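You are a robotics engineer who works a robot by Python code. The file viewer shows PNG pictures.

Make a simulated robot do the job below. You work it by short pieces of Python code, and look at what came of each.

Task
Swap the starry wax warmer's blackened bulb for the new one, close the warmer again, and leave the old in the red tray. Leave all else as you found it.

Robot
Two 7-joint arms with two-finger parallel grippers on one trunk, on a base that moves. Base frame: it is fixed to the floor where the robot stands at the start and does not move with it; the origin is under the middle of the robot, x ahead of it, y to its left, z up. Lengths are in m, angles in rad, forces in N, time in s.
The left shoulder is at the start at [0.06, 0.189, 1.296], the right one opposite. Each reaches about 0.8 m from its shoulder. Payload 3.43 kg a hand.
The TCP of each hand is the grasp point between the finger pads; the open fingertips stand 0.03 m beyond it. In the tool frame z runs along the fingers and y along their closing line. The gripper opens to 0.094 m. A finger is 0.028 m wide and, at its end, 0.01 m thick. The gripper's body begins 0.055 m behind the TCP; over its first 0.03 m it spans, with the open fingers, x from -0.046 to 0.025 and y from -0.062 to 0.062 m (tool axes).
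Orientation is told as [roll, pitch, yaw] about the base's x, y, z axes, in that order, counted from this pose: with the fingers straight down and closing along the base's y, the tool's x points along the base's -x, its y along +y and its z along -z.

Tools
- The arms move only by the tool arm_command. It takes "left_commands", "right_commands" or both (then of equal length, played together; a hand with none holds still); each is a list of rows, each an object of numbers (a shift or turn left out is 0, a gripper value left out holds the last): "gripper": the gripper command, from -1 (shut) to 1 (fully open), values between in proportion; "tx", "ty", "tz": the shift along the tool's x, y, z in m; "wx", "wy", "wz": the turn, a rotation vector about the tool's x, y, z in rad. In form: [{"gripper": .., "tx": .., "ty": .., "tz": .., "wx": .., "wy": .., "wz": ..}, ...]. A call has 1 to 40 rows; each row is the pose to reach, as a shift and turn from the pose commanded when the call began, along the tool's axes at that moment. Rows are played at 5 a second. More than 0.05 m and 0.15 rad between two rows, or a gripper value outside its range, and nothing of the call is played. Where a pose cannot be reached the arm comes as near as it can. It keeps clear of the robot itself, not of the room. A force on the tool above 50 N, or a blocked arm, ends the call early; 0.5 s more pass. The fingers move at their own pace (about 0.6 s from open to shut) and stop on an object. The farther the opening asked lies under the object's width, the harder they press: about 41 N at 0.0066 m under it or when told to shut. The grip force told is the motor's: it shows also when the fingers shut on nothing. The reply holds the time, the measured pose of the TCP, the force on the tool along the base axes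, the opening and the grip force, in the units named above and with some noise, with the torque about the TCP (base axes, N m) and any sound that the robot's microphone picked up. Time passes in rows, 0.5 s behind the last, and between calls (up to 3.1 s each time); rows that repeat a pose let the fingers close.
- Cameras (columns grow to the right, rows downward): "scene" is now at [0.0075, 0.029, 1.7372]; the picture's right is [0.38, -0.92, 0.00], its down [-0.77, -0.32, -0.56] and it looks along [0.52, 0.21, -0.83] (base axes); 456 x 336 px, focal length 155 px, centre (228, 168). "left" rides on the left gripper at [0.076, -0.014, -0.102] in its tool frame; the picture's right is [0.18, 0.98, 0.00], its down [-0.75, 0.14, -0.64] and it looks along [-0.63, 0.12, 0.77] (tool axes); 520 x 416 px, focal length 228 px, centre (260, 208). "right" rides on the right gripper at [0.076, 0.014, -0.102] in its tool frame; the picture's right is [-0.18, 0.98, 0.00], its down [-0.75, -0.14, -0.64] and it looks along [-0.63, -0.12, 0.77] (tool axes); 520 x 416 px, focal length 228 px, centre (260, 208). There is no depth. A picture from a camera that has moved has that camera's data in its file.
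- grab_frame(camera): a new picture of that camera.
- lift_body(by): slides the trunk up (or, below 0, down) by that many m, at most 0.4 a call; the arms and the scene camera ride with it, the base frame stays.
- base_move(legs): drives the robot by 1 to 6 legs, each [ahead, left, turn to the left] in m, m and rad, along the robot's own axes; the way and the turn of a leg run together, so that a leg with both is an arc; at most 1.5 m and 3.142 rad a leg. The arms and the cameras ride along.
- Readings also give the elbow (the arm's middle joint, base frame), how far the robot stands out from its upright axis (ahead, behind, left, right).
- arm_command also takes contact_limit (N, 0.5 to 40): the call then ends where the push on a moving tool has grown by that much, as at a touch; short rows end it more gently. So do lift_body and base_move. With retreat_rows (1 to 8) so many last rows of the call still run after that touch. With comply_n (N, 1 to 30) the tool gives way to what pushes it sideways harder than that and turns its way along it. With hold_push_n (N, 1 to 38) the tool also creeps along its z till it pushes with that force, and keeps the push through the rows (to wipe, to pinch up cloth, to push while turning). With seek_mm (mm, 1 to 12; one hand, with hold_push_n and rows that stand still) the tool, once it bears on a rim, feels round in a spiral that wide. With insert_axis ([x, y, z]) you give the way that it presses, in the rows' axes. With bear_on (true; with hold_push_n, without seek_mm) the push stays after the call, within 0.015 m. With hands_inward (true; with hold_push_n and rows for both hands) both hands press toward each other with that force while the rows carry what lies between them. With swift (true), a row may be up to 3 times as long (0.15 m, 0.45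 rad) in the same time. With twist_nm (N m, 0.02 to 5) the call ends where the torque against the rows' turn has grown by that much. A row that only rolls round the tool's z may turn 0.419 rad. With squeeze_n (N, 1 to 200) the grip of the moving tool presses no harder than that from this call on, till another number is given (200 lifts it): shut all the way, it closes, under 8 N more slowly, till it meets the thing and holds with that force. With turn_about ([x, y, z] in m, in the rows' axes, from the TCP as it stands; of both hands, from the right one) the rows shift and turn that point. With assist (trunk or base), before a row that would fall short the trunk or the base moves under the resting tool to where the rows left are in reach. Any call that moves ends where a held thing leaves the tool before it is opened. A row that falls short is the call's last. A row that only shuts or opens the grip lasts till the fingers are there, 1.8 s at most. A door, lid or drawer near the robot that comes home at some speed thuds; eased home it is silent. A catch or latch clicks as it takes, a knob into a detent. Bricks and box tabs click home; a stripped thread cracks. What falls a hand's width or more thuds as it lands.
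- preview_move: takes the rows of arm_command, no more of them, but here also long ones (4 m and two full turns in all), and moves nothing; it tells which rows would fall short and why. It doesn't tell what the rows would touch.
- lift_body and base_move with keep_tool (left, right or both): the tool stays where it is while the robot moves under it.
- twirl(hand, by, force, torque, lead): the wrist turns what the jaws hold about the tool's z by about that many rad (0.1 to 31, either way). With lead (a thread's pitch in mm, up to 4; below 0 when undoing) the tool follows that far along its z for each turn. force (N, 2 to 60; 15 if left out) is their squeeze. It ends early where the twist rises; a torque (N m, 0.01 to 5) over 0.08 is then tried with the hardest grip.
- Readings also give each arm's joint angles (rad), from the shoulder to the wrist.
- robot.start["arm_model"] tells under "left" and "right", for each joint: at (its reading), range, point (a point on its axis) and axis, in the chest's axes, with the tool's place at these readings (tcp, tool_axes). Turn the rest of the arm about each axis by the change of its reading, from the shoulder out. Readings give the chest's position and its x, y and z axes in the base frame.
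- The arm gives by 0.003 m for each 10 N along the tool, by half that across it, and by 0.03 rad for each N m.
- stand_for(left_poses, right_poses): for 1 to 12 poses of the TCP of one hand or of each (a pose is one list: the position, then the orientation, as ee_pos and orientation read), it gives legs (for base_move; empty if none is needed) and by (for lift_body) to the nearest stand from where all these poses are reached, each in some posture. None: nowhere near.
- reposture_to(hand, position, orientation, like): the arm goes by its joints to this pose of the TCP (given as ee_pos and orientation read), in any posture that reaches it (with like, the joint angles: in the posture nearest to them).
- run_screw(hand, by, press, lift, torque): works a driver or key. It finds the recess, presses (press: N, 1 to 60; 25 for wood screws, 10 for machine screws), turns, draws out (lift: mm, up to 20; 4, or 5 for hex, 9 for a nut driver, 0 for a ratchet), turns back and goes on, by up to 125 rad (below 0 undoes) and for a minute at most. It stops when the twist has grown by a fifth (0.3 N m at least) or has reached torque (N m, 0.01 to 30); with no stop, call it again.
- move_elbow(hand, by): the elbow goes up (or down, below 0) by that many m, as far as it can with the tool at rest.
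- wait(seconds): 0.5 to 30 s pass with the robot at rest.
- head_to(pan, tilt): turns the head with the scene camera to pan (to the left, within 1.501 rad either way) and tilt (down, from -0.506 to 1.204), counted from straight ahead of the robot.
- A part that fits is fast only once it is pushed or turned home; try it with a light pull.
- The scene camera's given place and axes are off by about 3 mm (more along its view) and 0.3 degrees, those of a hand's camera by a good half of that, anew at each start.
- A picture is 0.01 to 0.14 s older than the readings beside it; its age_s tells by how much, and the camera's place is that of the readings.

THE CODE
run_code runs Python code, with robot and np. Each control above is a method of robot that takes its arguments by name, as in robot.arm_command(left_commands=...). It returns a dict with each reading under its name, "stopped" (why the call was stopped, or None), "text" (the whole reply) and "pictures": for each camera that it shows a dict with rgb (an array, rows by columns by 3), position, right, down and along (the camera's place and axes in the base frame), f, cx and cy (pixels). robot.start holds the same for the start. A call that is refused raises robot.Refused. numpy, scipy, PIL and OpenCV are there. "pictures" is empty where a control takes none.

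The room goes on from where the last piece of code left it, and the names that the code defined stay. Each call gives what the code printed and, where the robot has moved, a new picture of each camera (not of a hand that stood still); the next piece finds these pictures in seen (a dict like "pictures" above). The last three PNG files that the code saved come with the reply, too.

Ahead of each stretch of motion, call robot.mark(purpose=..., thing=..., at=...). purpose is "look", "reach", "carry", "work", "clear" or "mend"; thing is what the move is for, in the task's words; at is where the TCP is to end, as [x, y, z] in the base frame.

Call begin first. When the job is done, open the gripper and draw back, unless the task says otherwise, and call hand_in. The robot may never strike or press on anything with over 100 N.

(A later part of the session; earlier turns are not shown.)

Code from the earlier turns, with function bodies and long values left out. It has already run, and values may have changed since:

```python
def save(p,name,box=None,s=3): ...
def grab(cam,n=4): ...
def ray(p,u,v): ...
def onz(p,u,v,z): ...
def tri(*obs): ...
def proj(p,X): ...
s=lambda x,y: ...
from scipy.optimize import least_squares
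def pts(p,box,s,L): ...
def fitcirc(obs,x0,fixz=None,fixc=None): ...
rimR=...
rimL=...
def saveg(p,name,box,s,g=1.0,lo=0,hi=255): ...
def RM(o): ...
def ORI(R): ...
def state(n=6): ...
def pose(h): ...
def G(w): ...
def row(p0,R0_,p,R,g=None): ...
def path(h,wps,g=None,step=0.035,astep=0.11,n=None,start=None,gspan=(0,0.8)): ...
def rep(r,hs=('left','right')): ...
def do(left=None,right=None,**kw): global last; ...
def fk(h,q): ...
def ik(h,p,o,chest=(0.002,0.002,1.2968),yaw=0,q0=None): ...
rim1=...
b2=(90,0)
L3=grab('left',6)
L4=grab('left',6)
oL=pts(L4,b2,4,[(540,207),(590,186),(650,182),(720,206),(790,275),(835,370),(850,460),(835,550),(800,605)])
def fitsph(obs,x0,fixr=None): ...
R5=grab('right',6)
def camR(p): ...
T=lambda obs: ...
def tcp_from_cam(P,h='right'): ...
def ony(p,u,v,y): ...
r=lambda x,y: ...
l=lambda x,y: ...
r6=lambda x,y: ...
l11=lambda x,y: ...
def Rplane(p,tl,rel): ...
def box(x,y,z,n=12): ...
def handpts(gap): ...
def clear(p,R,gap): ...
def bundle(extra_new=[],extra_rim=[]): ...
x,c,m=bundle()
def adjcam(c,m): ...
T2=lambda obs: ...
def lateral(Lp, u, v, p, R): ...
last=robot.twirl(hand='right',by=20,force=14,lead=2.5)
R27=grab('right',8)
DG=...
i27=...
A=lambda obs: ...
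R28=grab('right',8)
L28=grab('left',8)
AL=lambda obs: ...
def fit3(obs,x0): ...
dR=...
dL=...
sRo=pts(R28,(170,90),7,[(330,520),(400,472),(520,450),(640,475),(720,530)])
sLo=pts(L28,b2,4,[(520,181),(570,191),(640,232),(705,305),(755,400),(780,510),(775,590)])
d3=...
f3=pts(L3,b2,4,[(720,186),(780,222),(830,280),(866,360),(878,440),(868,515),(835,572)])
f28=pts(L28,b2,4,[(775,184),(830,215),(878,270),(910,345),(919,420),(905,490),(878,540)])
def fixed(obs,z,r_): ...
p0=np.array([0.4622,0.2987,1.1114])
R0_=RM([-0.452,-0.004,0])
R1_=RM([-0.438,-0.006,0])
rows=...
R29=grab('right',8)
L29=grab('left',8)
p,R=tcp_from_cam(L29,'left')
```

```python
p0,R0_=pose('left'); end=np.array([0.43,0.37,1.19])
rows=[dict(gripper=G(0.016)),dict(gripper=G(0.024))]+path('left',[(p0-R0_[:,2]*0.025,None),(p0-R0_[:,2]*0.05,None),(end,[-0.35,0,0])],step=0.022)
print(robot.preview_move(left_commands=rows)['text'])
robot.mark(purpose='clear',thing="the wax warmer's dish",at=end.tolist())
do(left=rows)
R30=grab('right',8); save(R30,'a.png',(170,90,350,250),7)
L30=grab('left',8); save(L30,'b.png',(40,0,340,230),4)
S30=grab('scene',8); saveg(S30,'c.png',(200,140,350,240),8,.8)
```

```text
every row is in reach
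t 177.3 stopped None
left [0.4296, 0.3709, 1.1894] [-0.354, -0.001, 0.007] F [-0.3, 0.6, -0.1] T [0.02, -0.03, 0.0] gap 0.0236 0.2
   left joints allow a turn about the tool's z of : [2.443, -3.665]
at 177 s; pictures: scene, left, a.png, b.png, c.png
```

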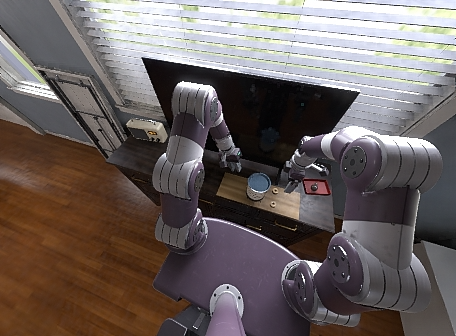

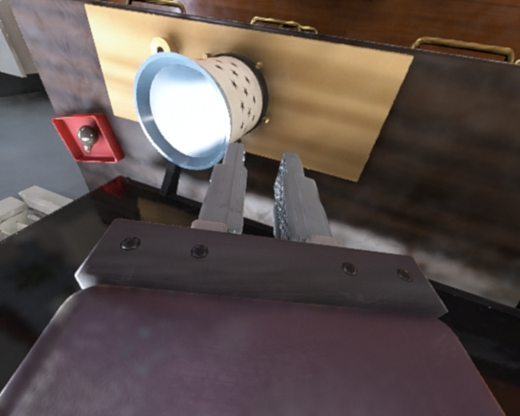

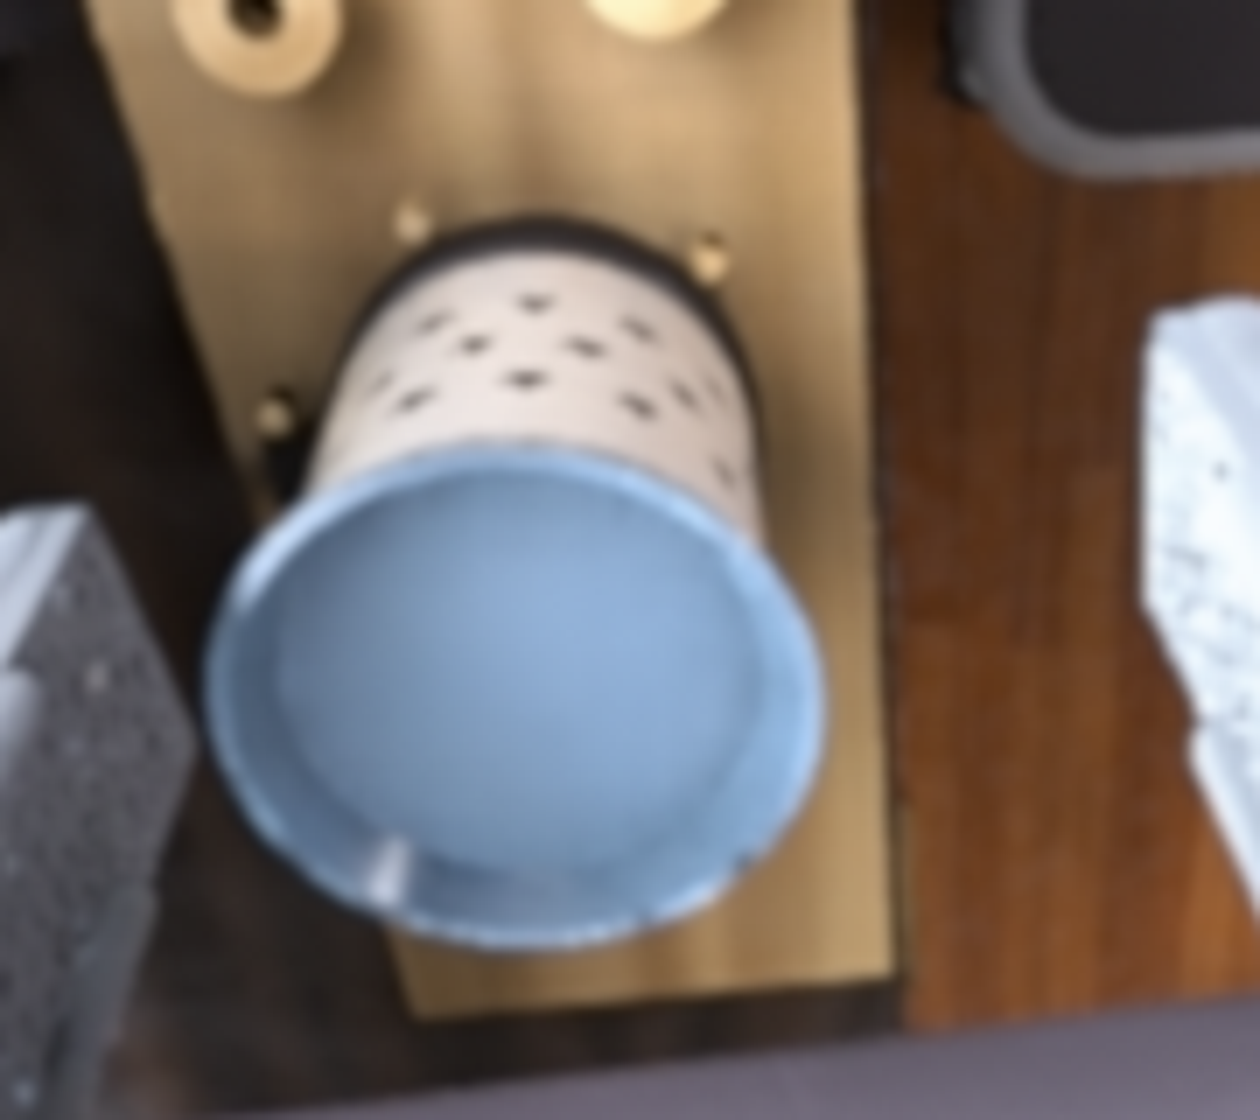

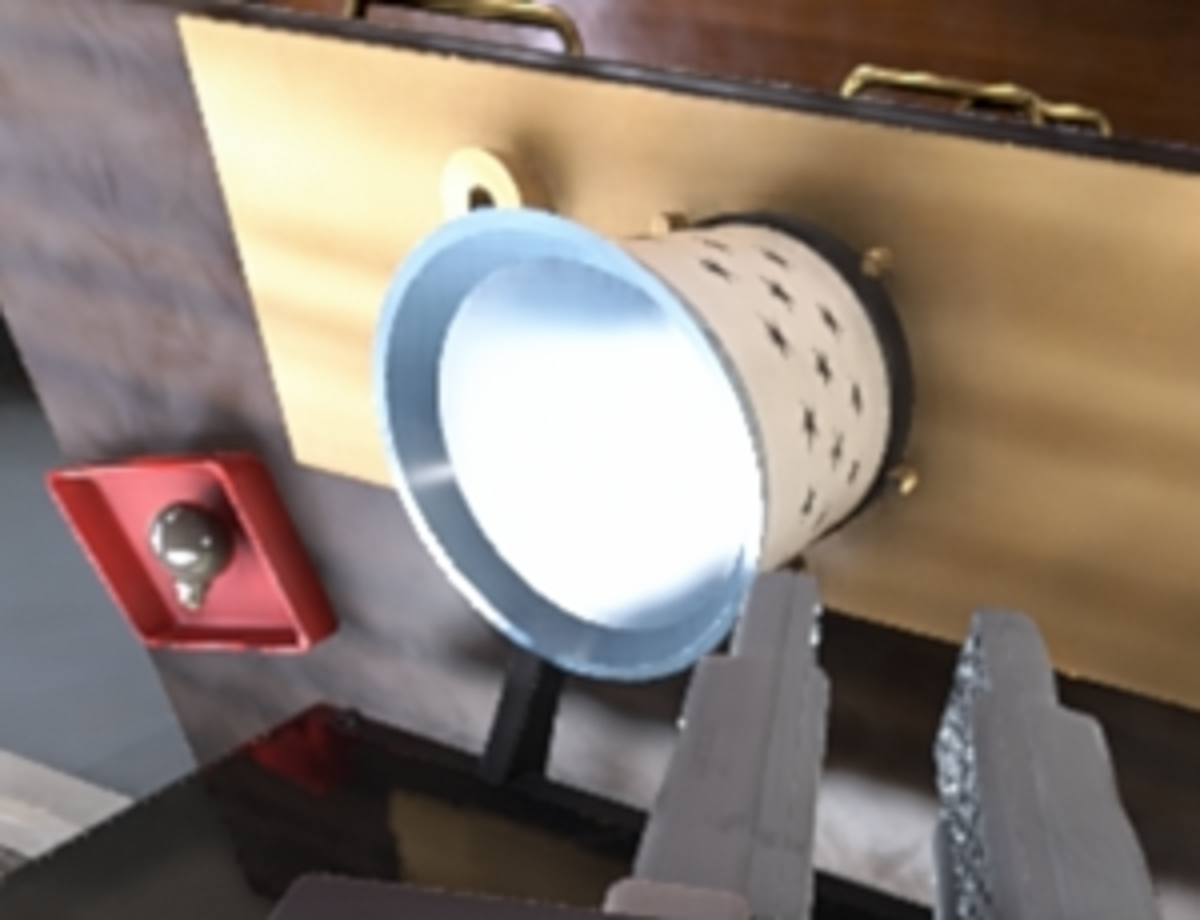

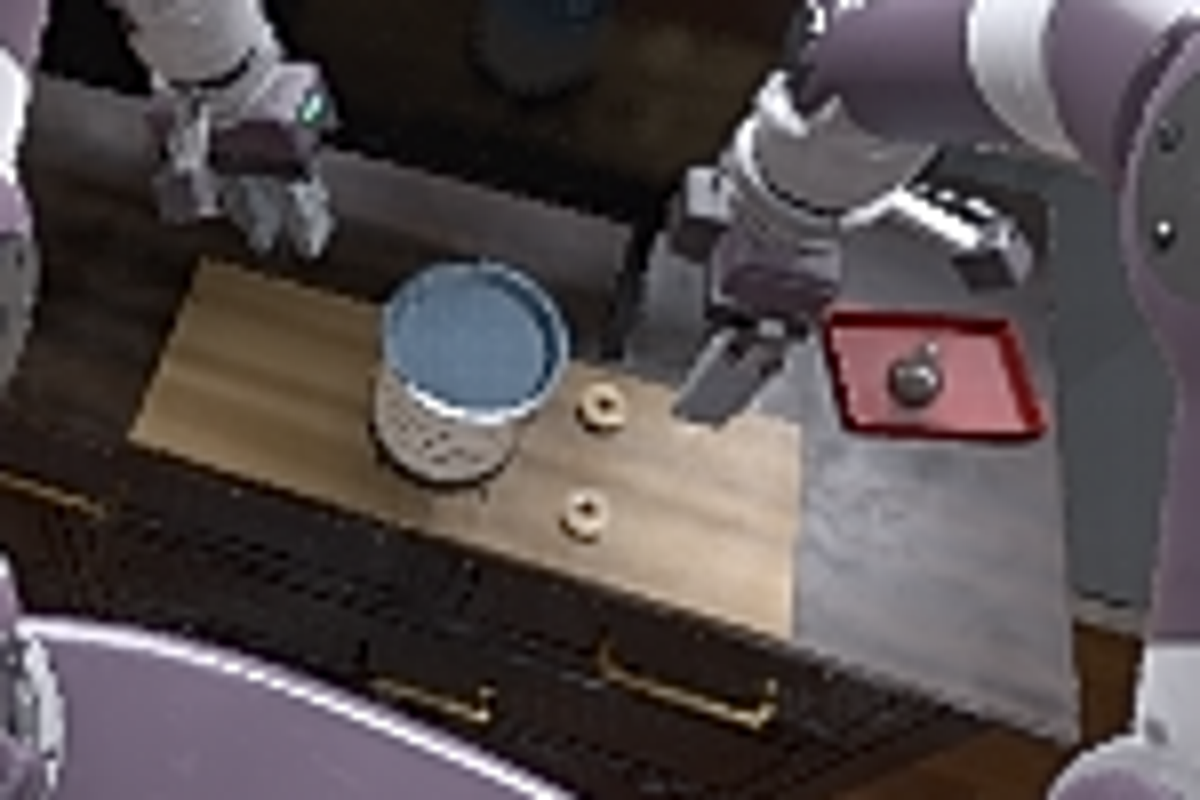

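```python
dR=pts(R30,(170,90),7,[(205,690),(230,580),(300,505),(400,458),(510,443),(620,460),(720,510),(795,595),(827,700),(800,810),(730,890),(630,940),(520,952),(400,922),(300,862),(230,780)])
dL=pts(L30,(40,0),4,[(373,370),(390,285),(440,228),(510,207),(580,222),(650,270),(710,350),(750,450),(760,530),(690,668),(630,682),(560,667),(490,617),(425,535),(385,450)])
fd=fit3(A(dR)+AL(dL),[.46,.233,1.07,.063])
print('dish now',fd); print('dish at start',fit3(A(rimR)+AL(rimL+rim1),[.46,.233,1.07,.063]))
print('rings',onz(R27,206,90,.945),onz(R27,263,81,.945),'before',onz(R5,120+585/5,20+714/5,.945),onz(R5,120+513/5,20+521/5,.945))
if abs(fd[0][2]-1.069)<0.003 and np.hypot(*fd[0][4:])<0.035:
    end=[0.39,0.41,1.22]
    rows=path('left',[(end,[-0.1,0,0])],g=1.0,step=0.025)
    robot.mark(purpose='clear',thing='the wax warmer',at=end)
    do(left=rows)
```

```text
dish now (array([ 0.4579,  0.2342,  1.0703,  0.0635,  0.0172, -0.0227]), 0.00071)
dish at start (array([ 0.4599,  0.2329,  1.0687,  0.0633, -0.0193, -0.0123]), 0.00072)
rings [0.51518687 0.12049964 0.945     ] [0.42509454 0.11300341 0.945     ] before [0.51190053 0.12209949 0.945     ] [0.42161148 0.11505933 0.945     ]
t 178.7 stopped None
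left [0.3894, 0.4081, 1.2209] [-0.094, -0.001, -0.007] F [-0.6, -0.5, 0.0] T [-0.01, -0.03, -0.03] gap 0.0938 0.0
   left joints allow a turn about the tool's z of : [2.618, -3.142]
at 179 s; pictures: scene, left
```

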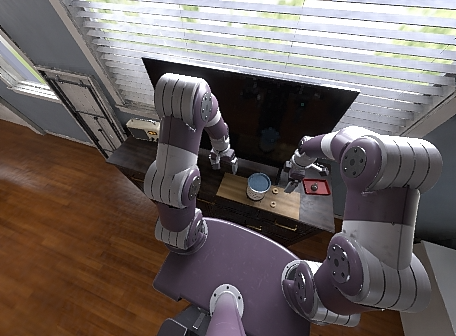

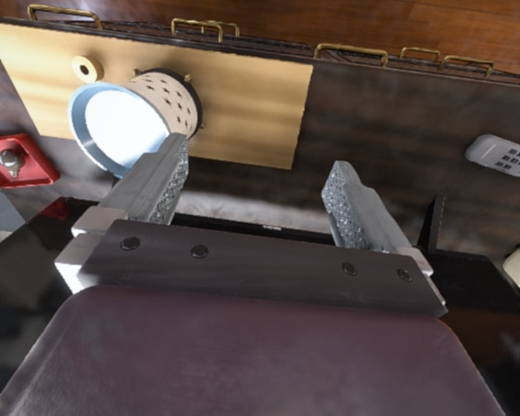

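```python
L31=grab('left',8); save(L31,'a.png',(55,50,215,190),8)
```

```text
at 179 s; pictures: a.png
```

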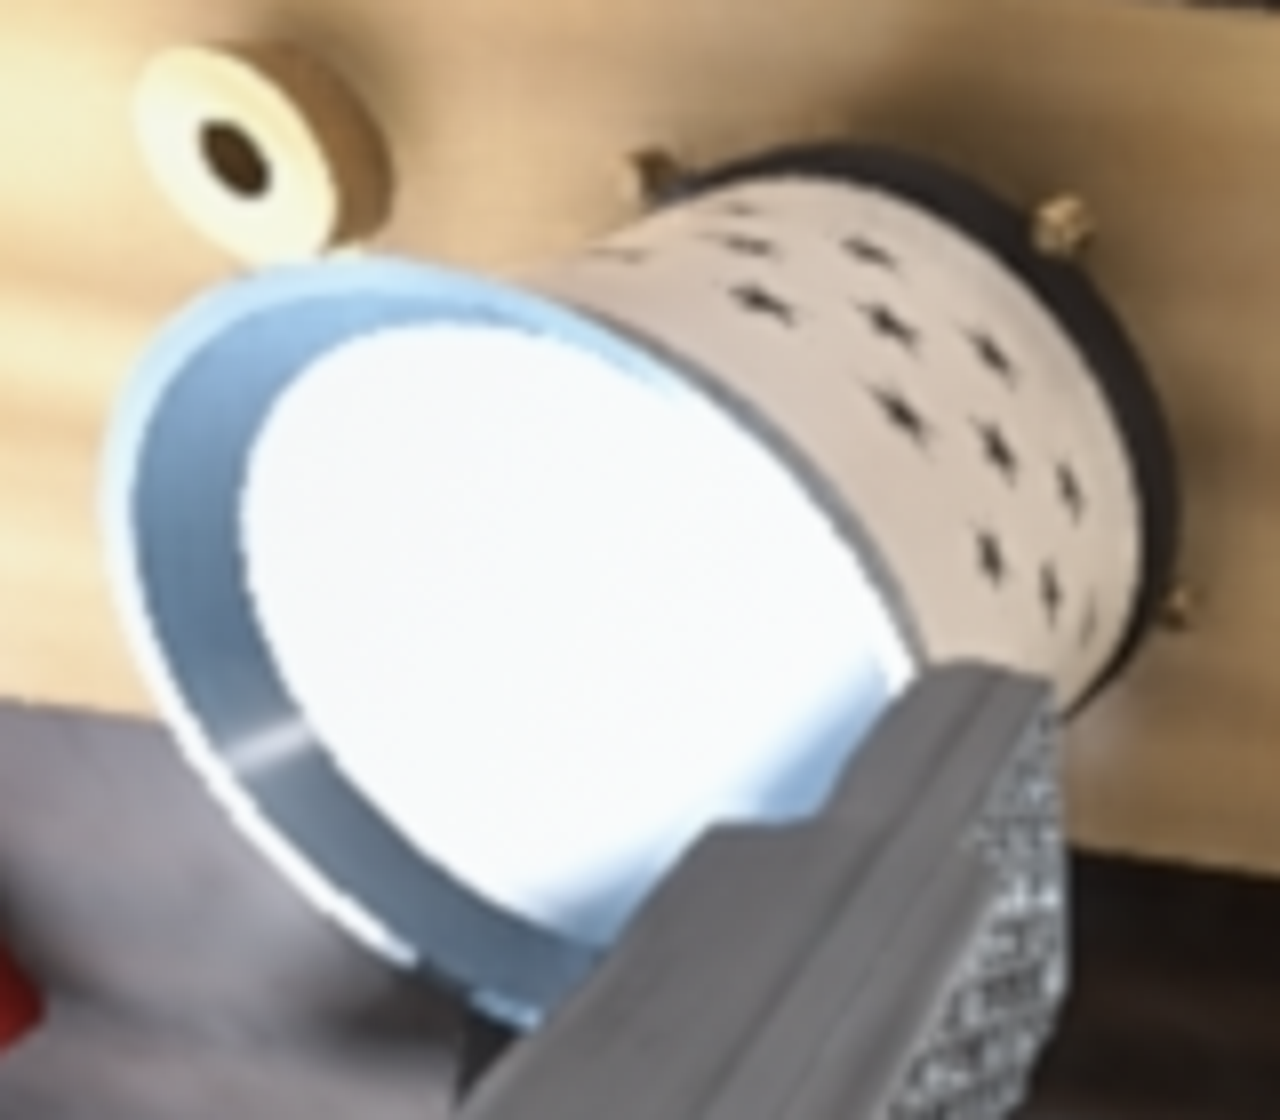

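Request:
hand_in()

```text
Handed in.
```

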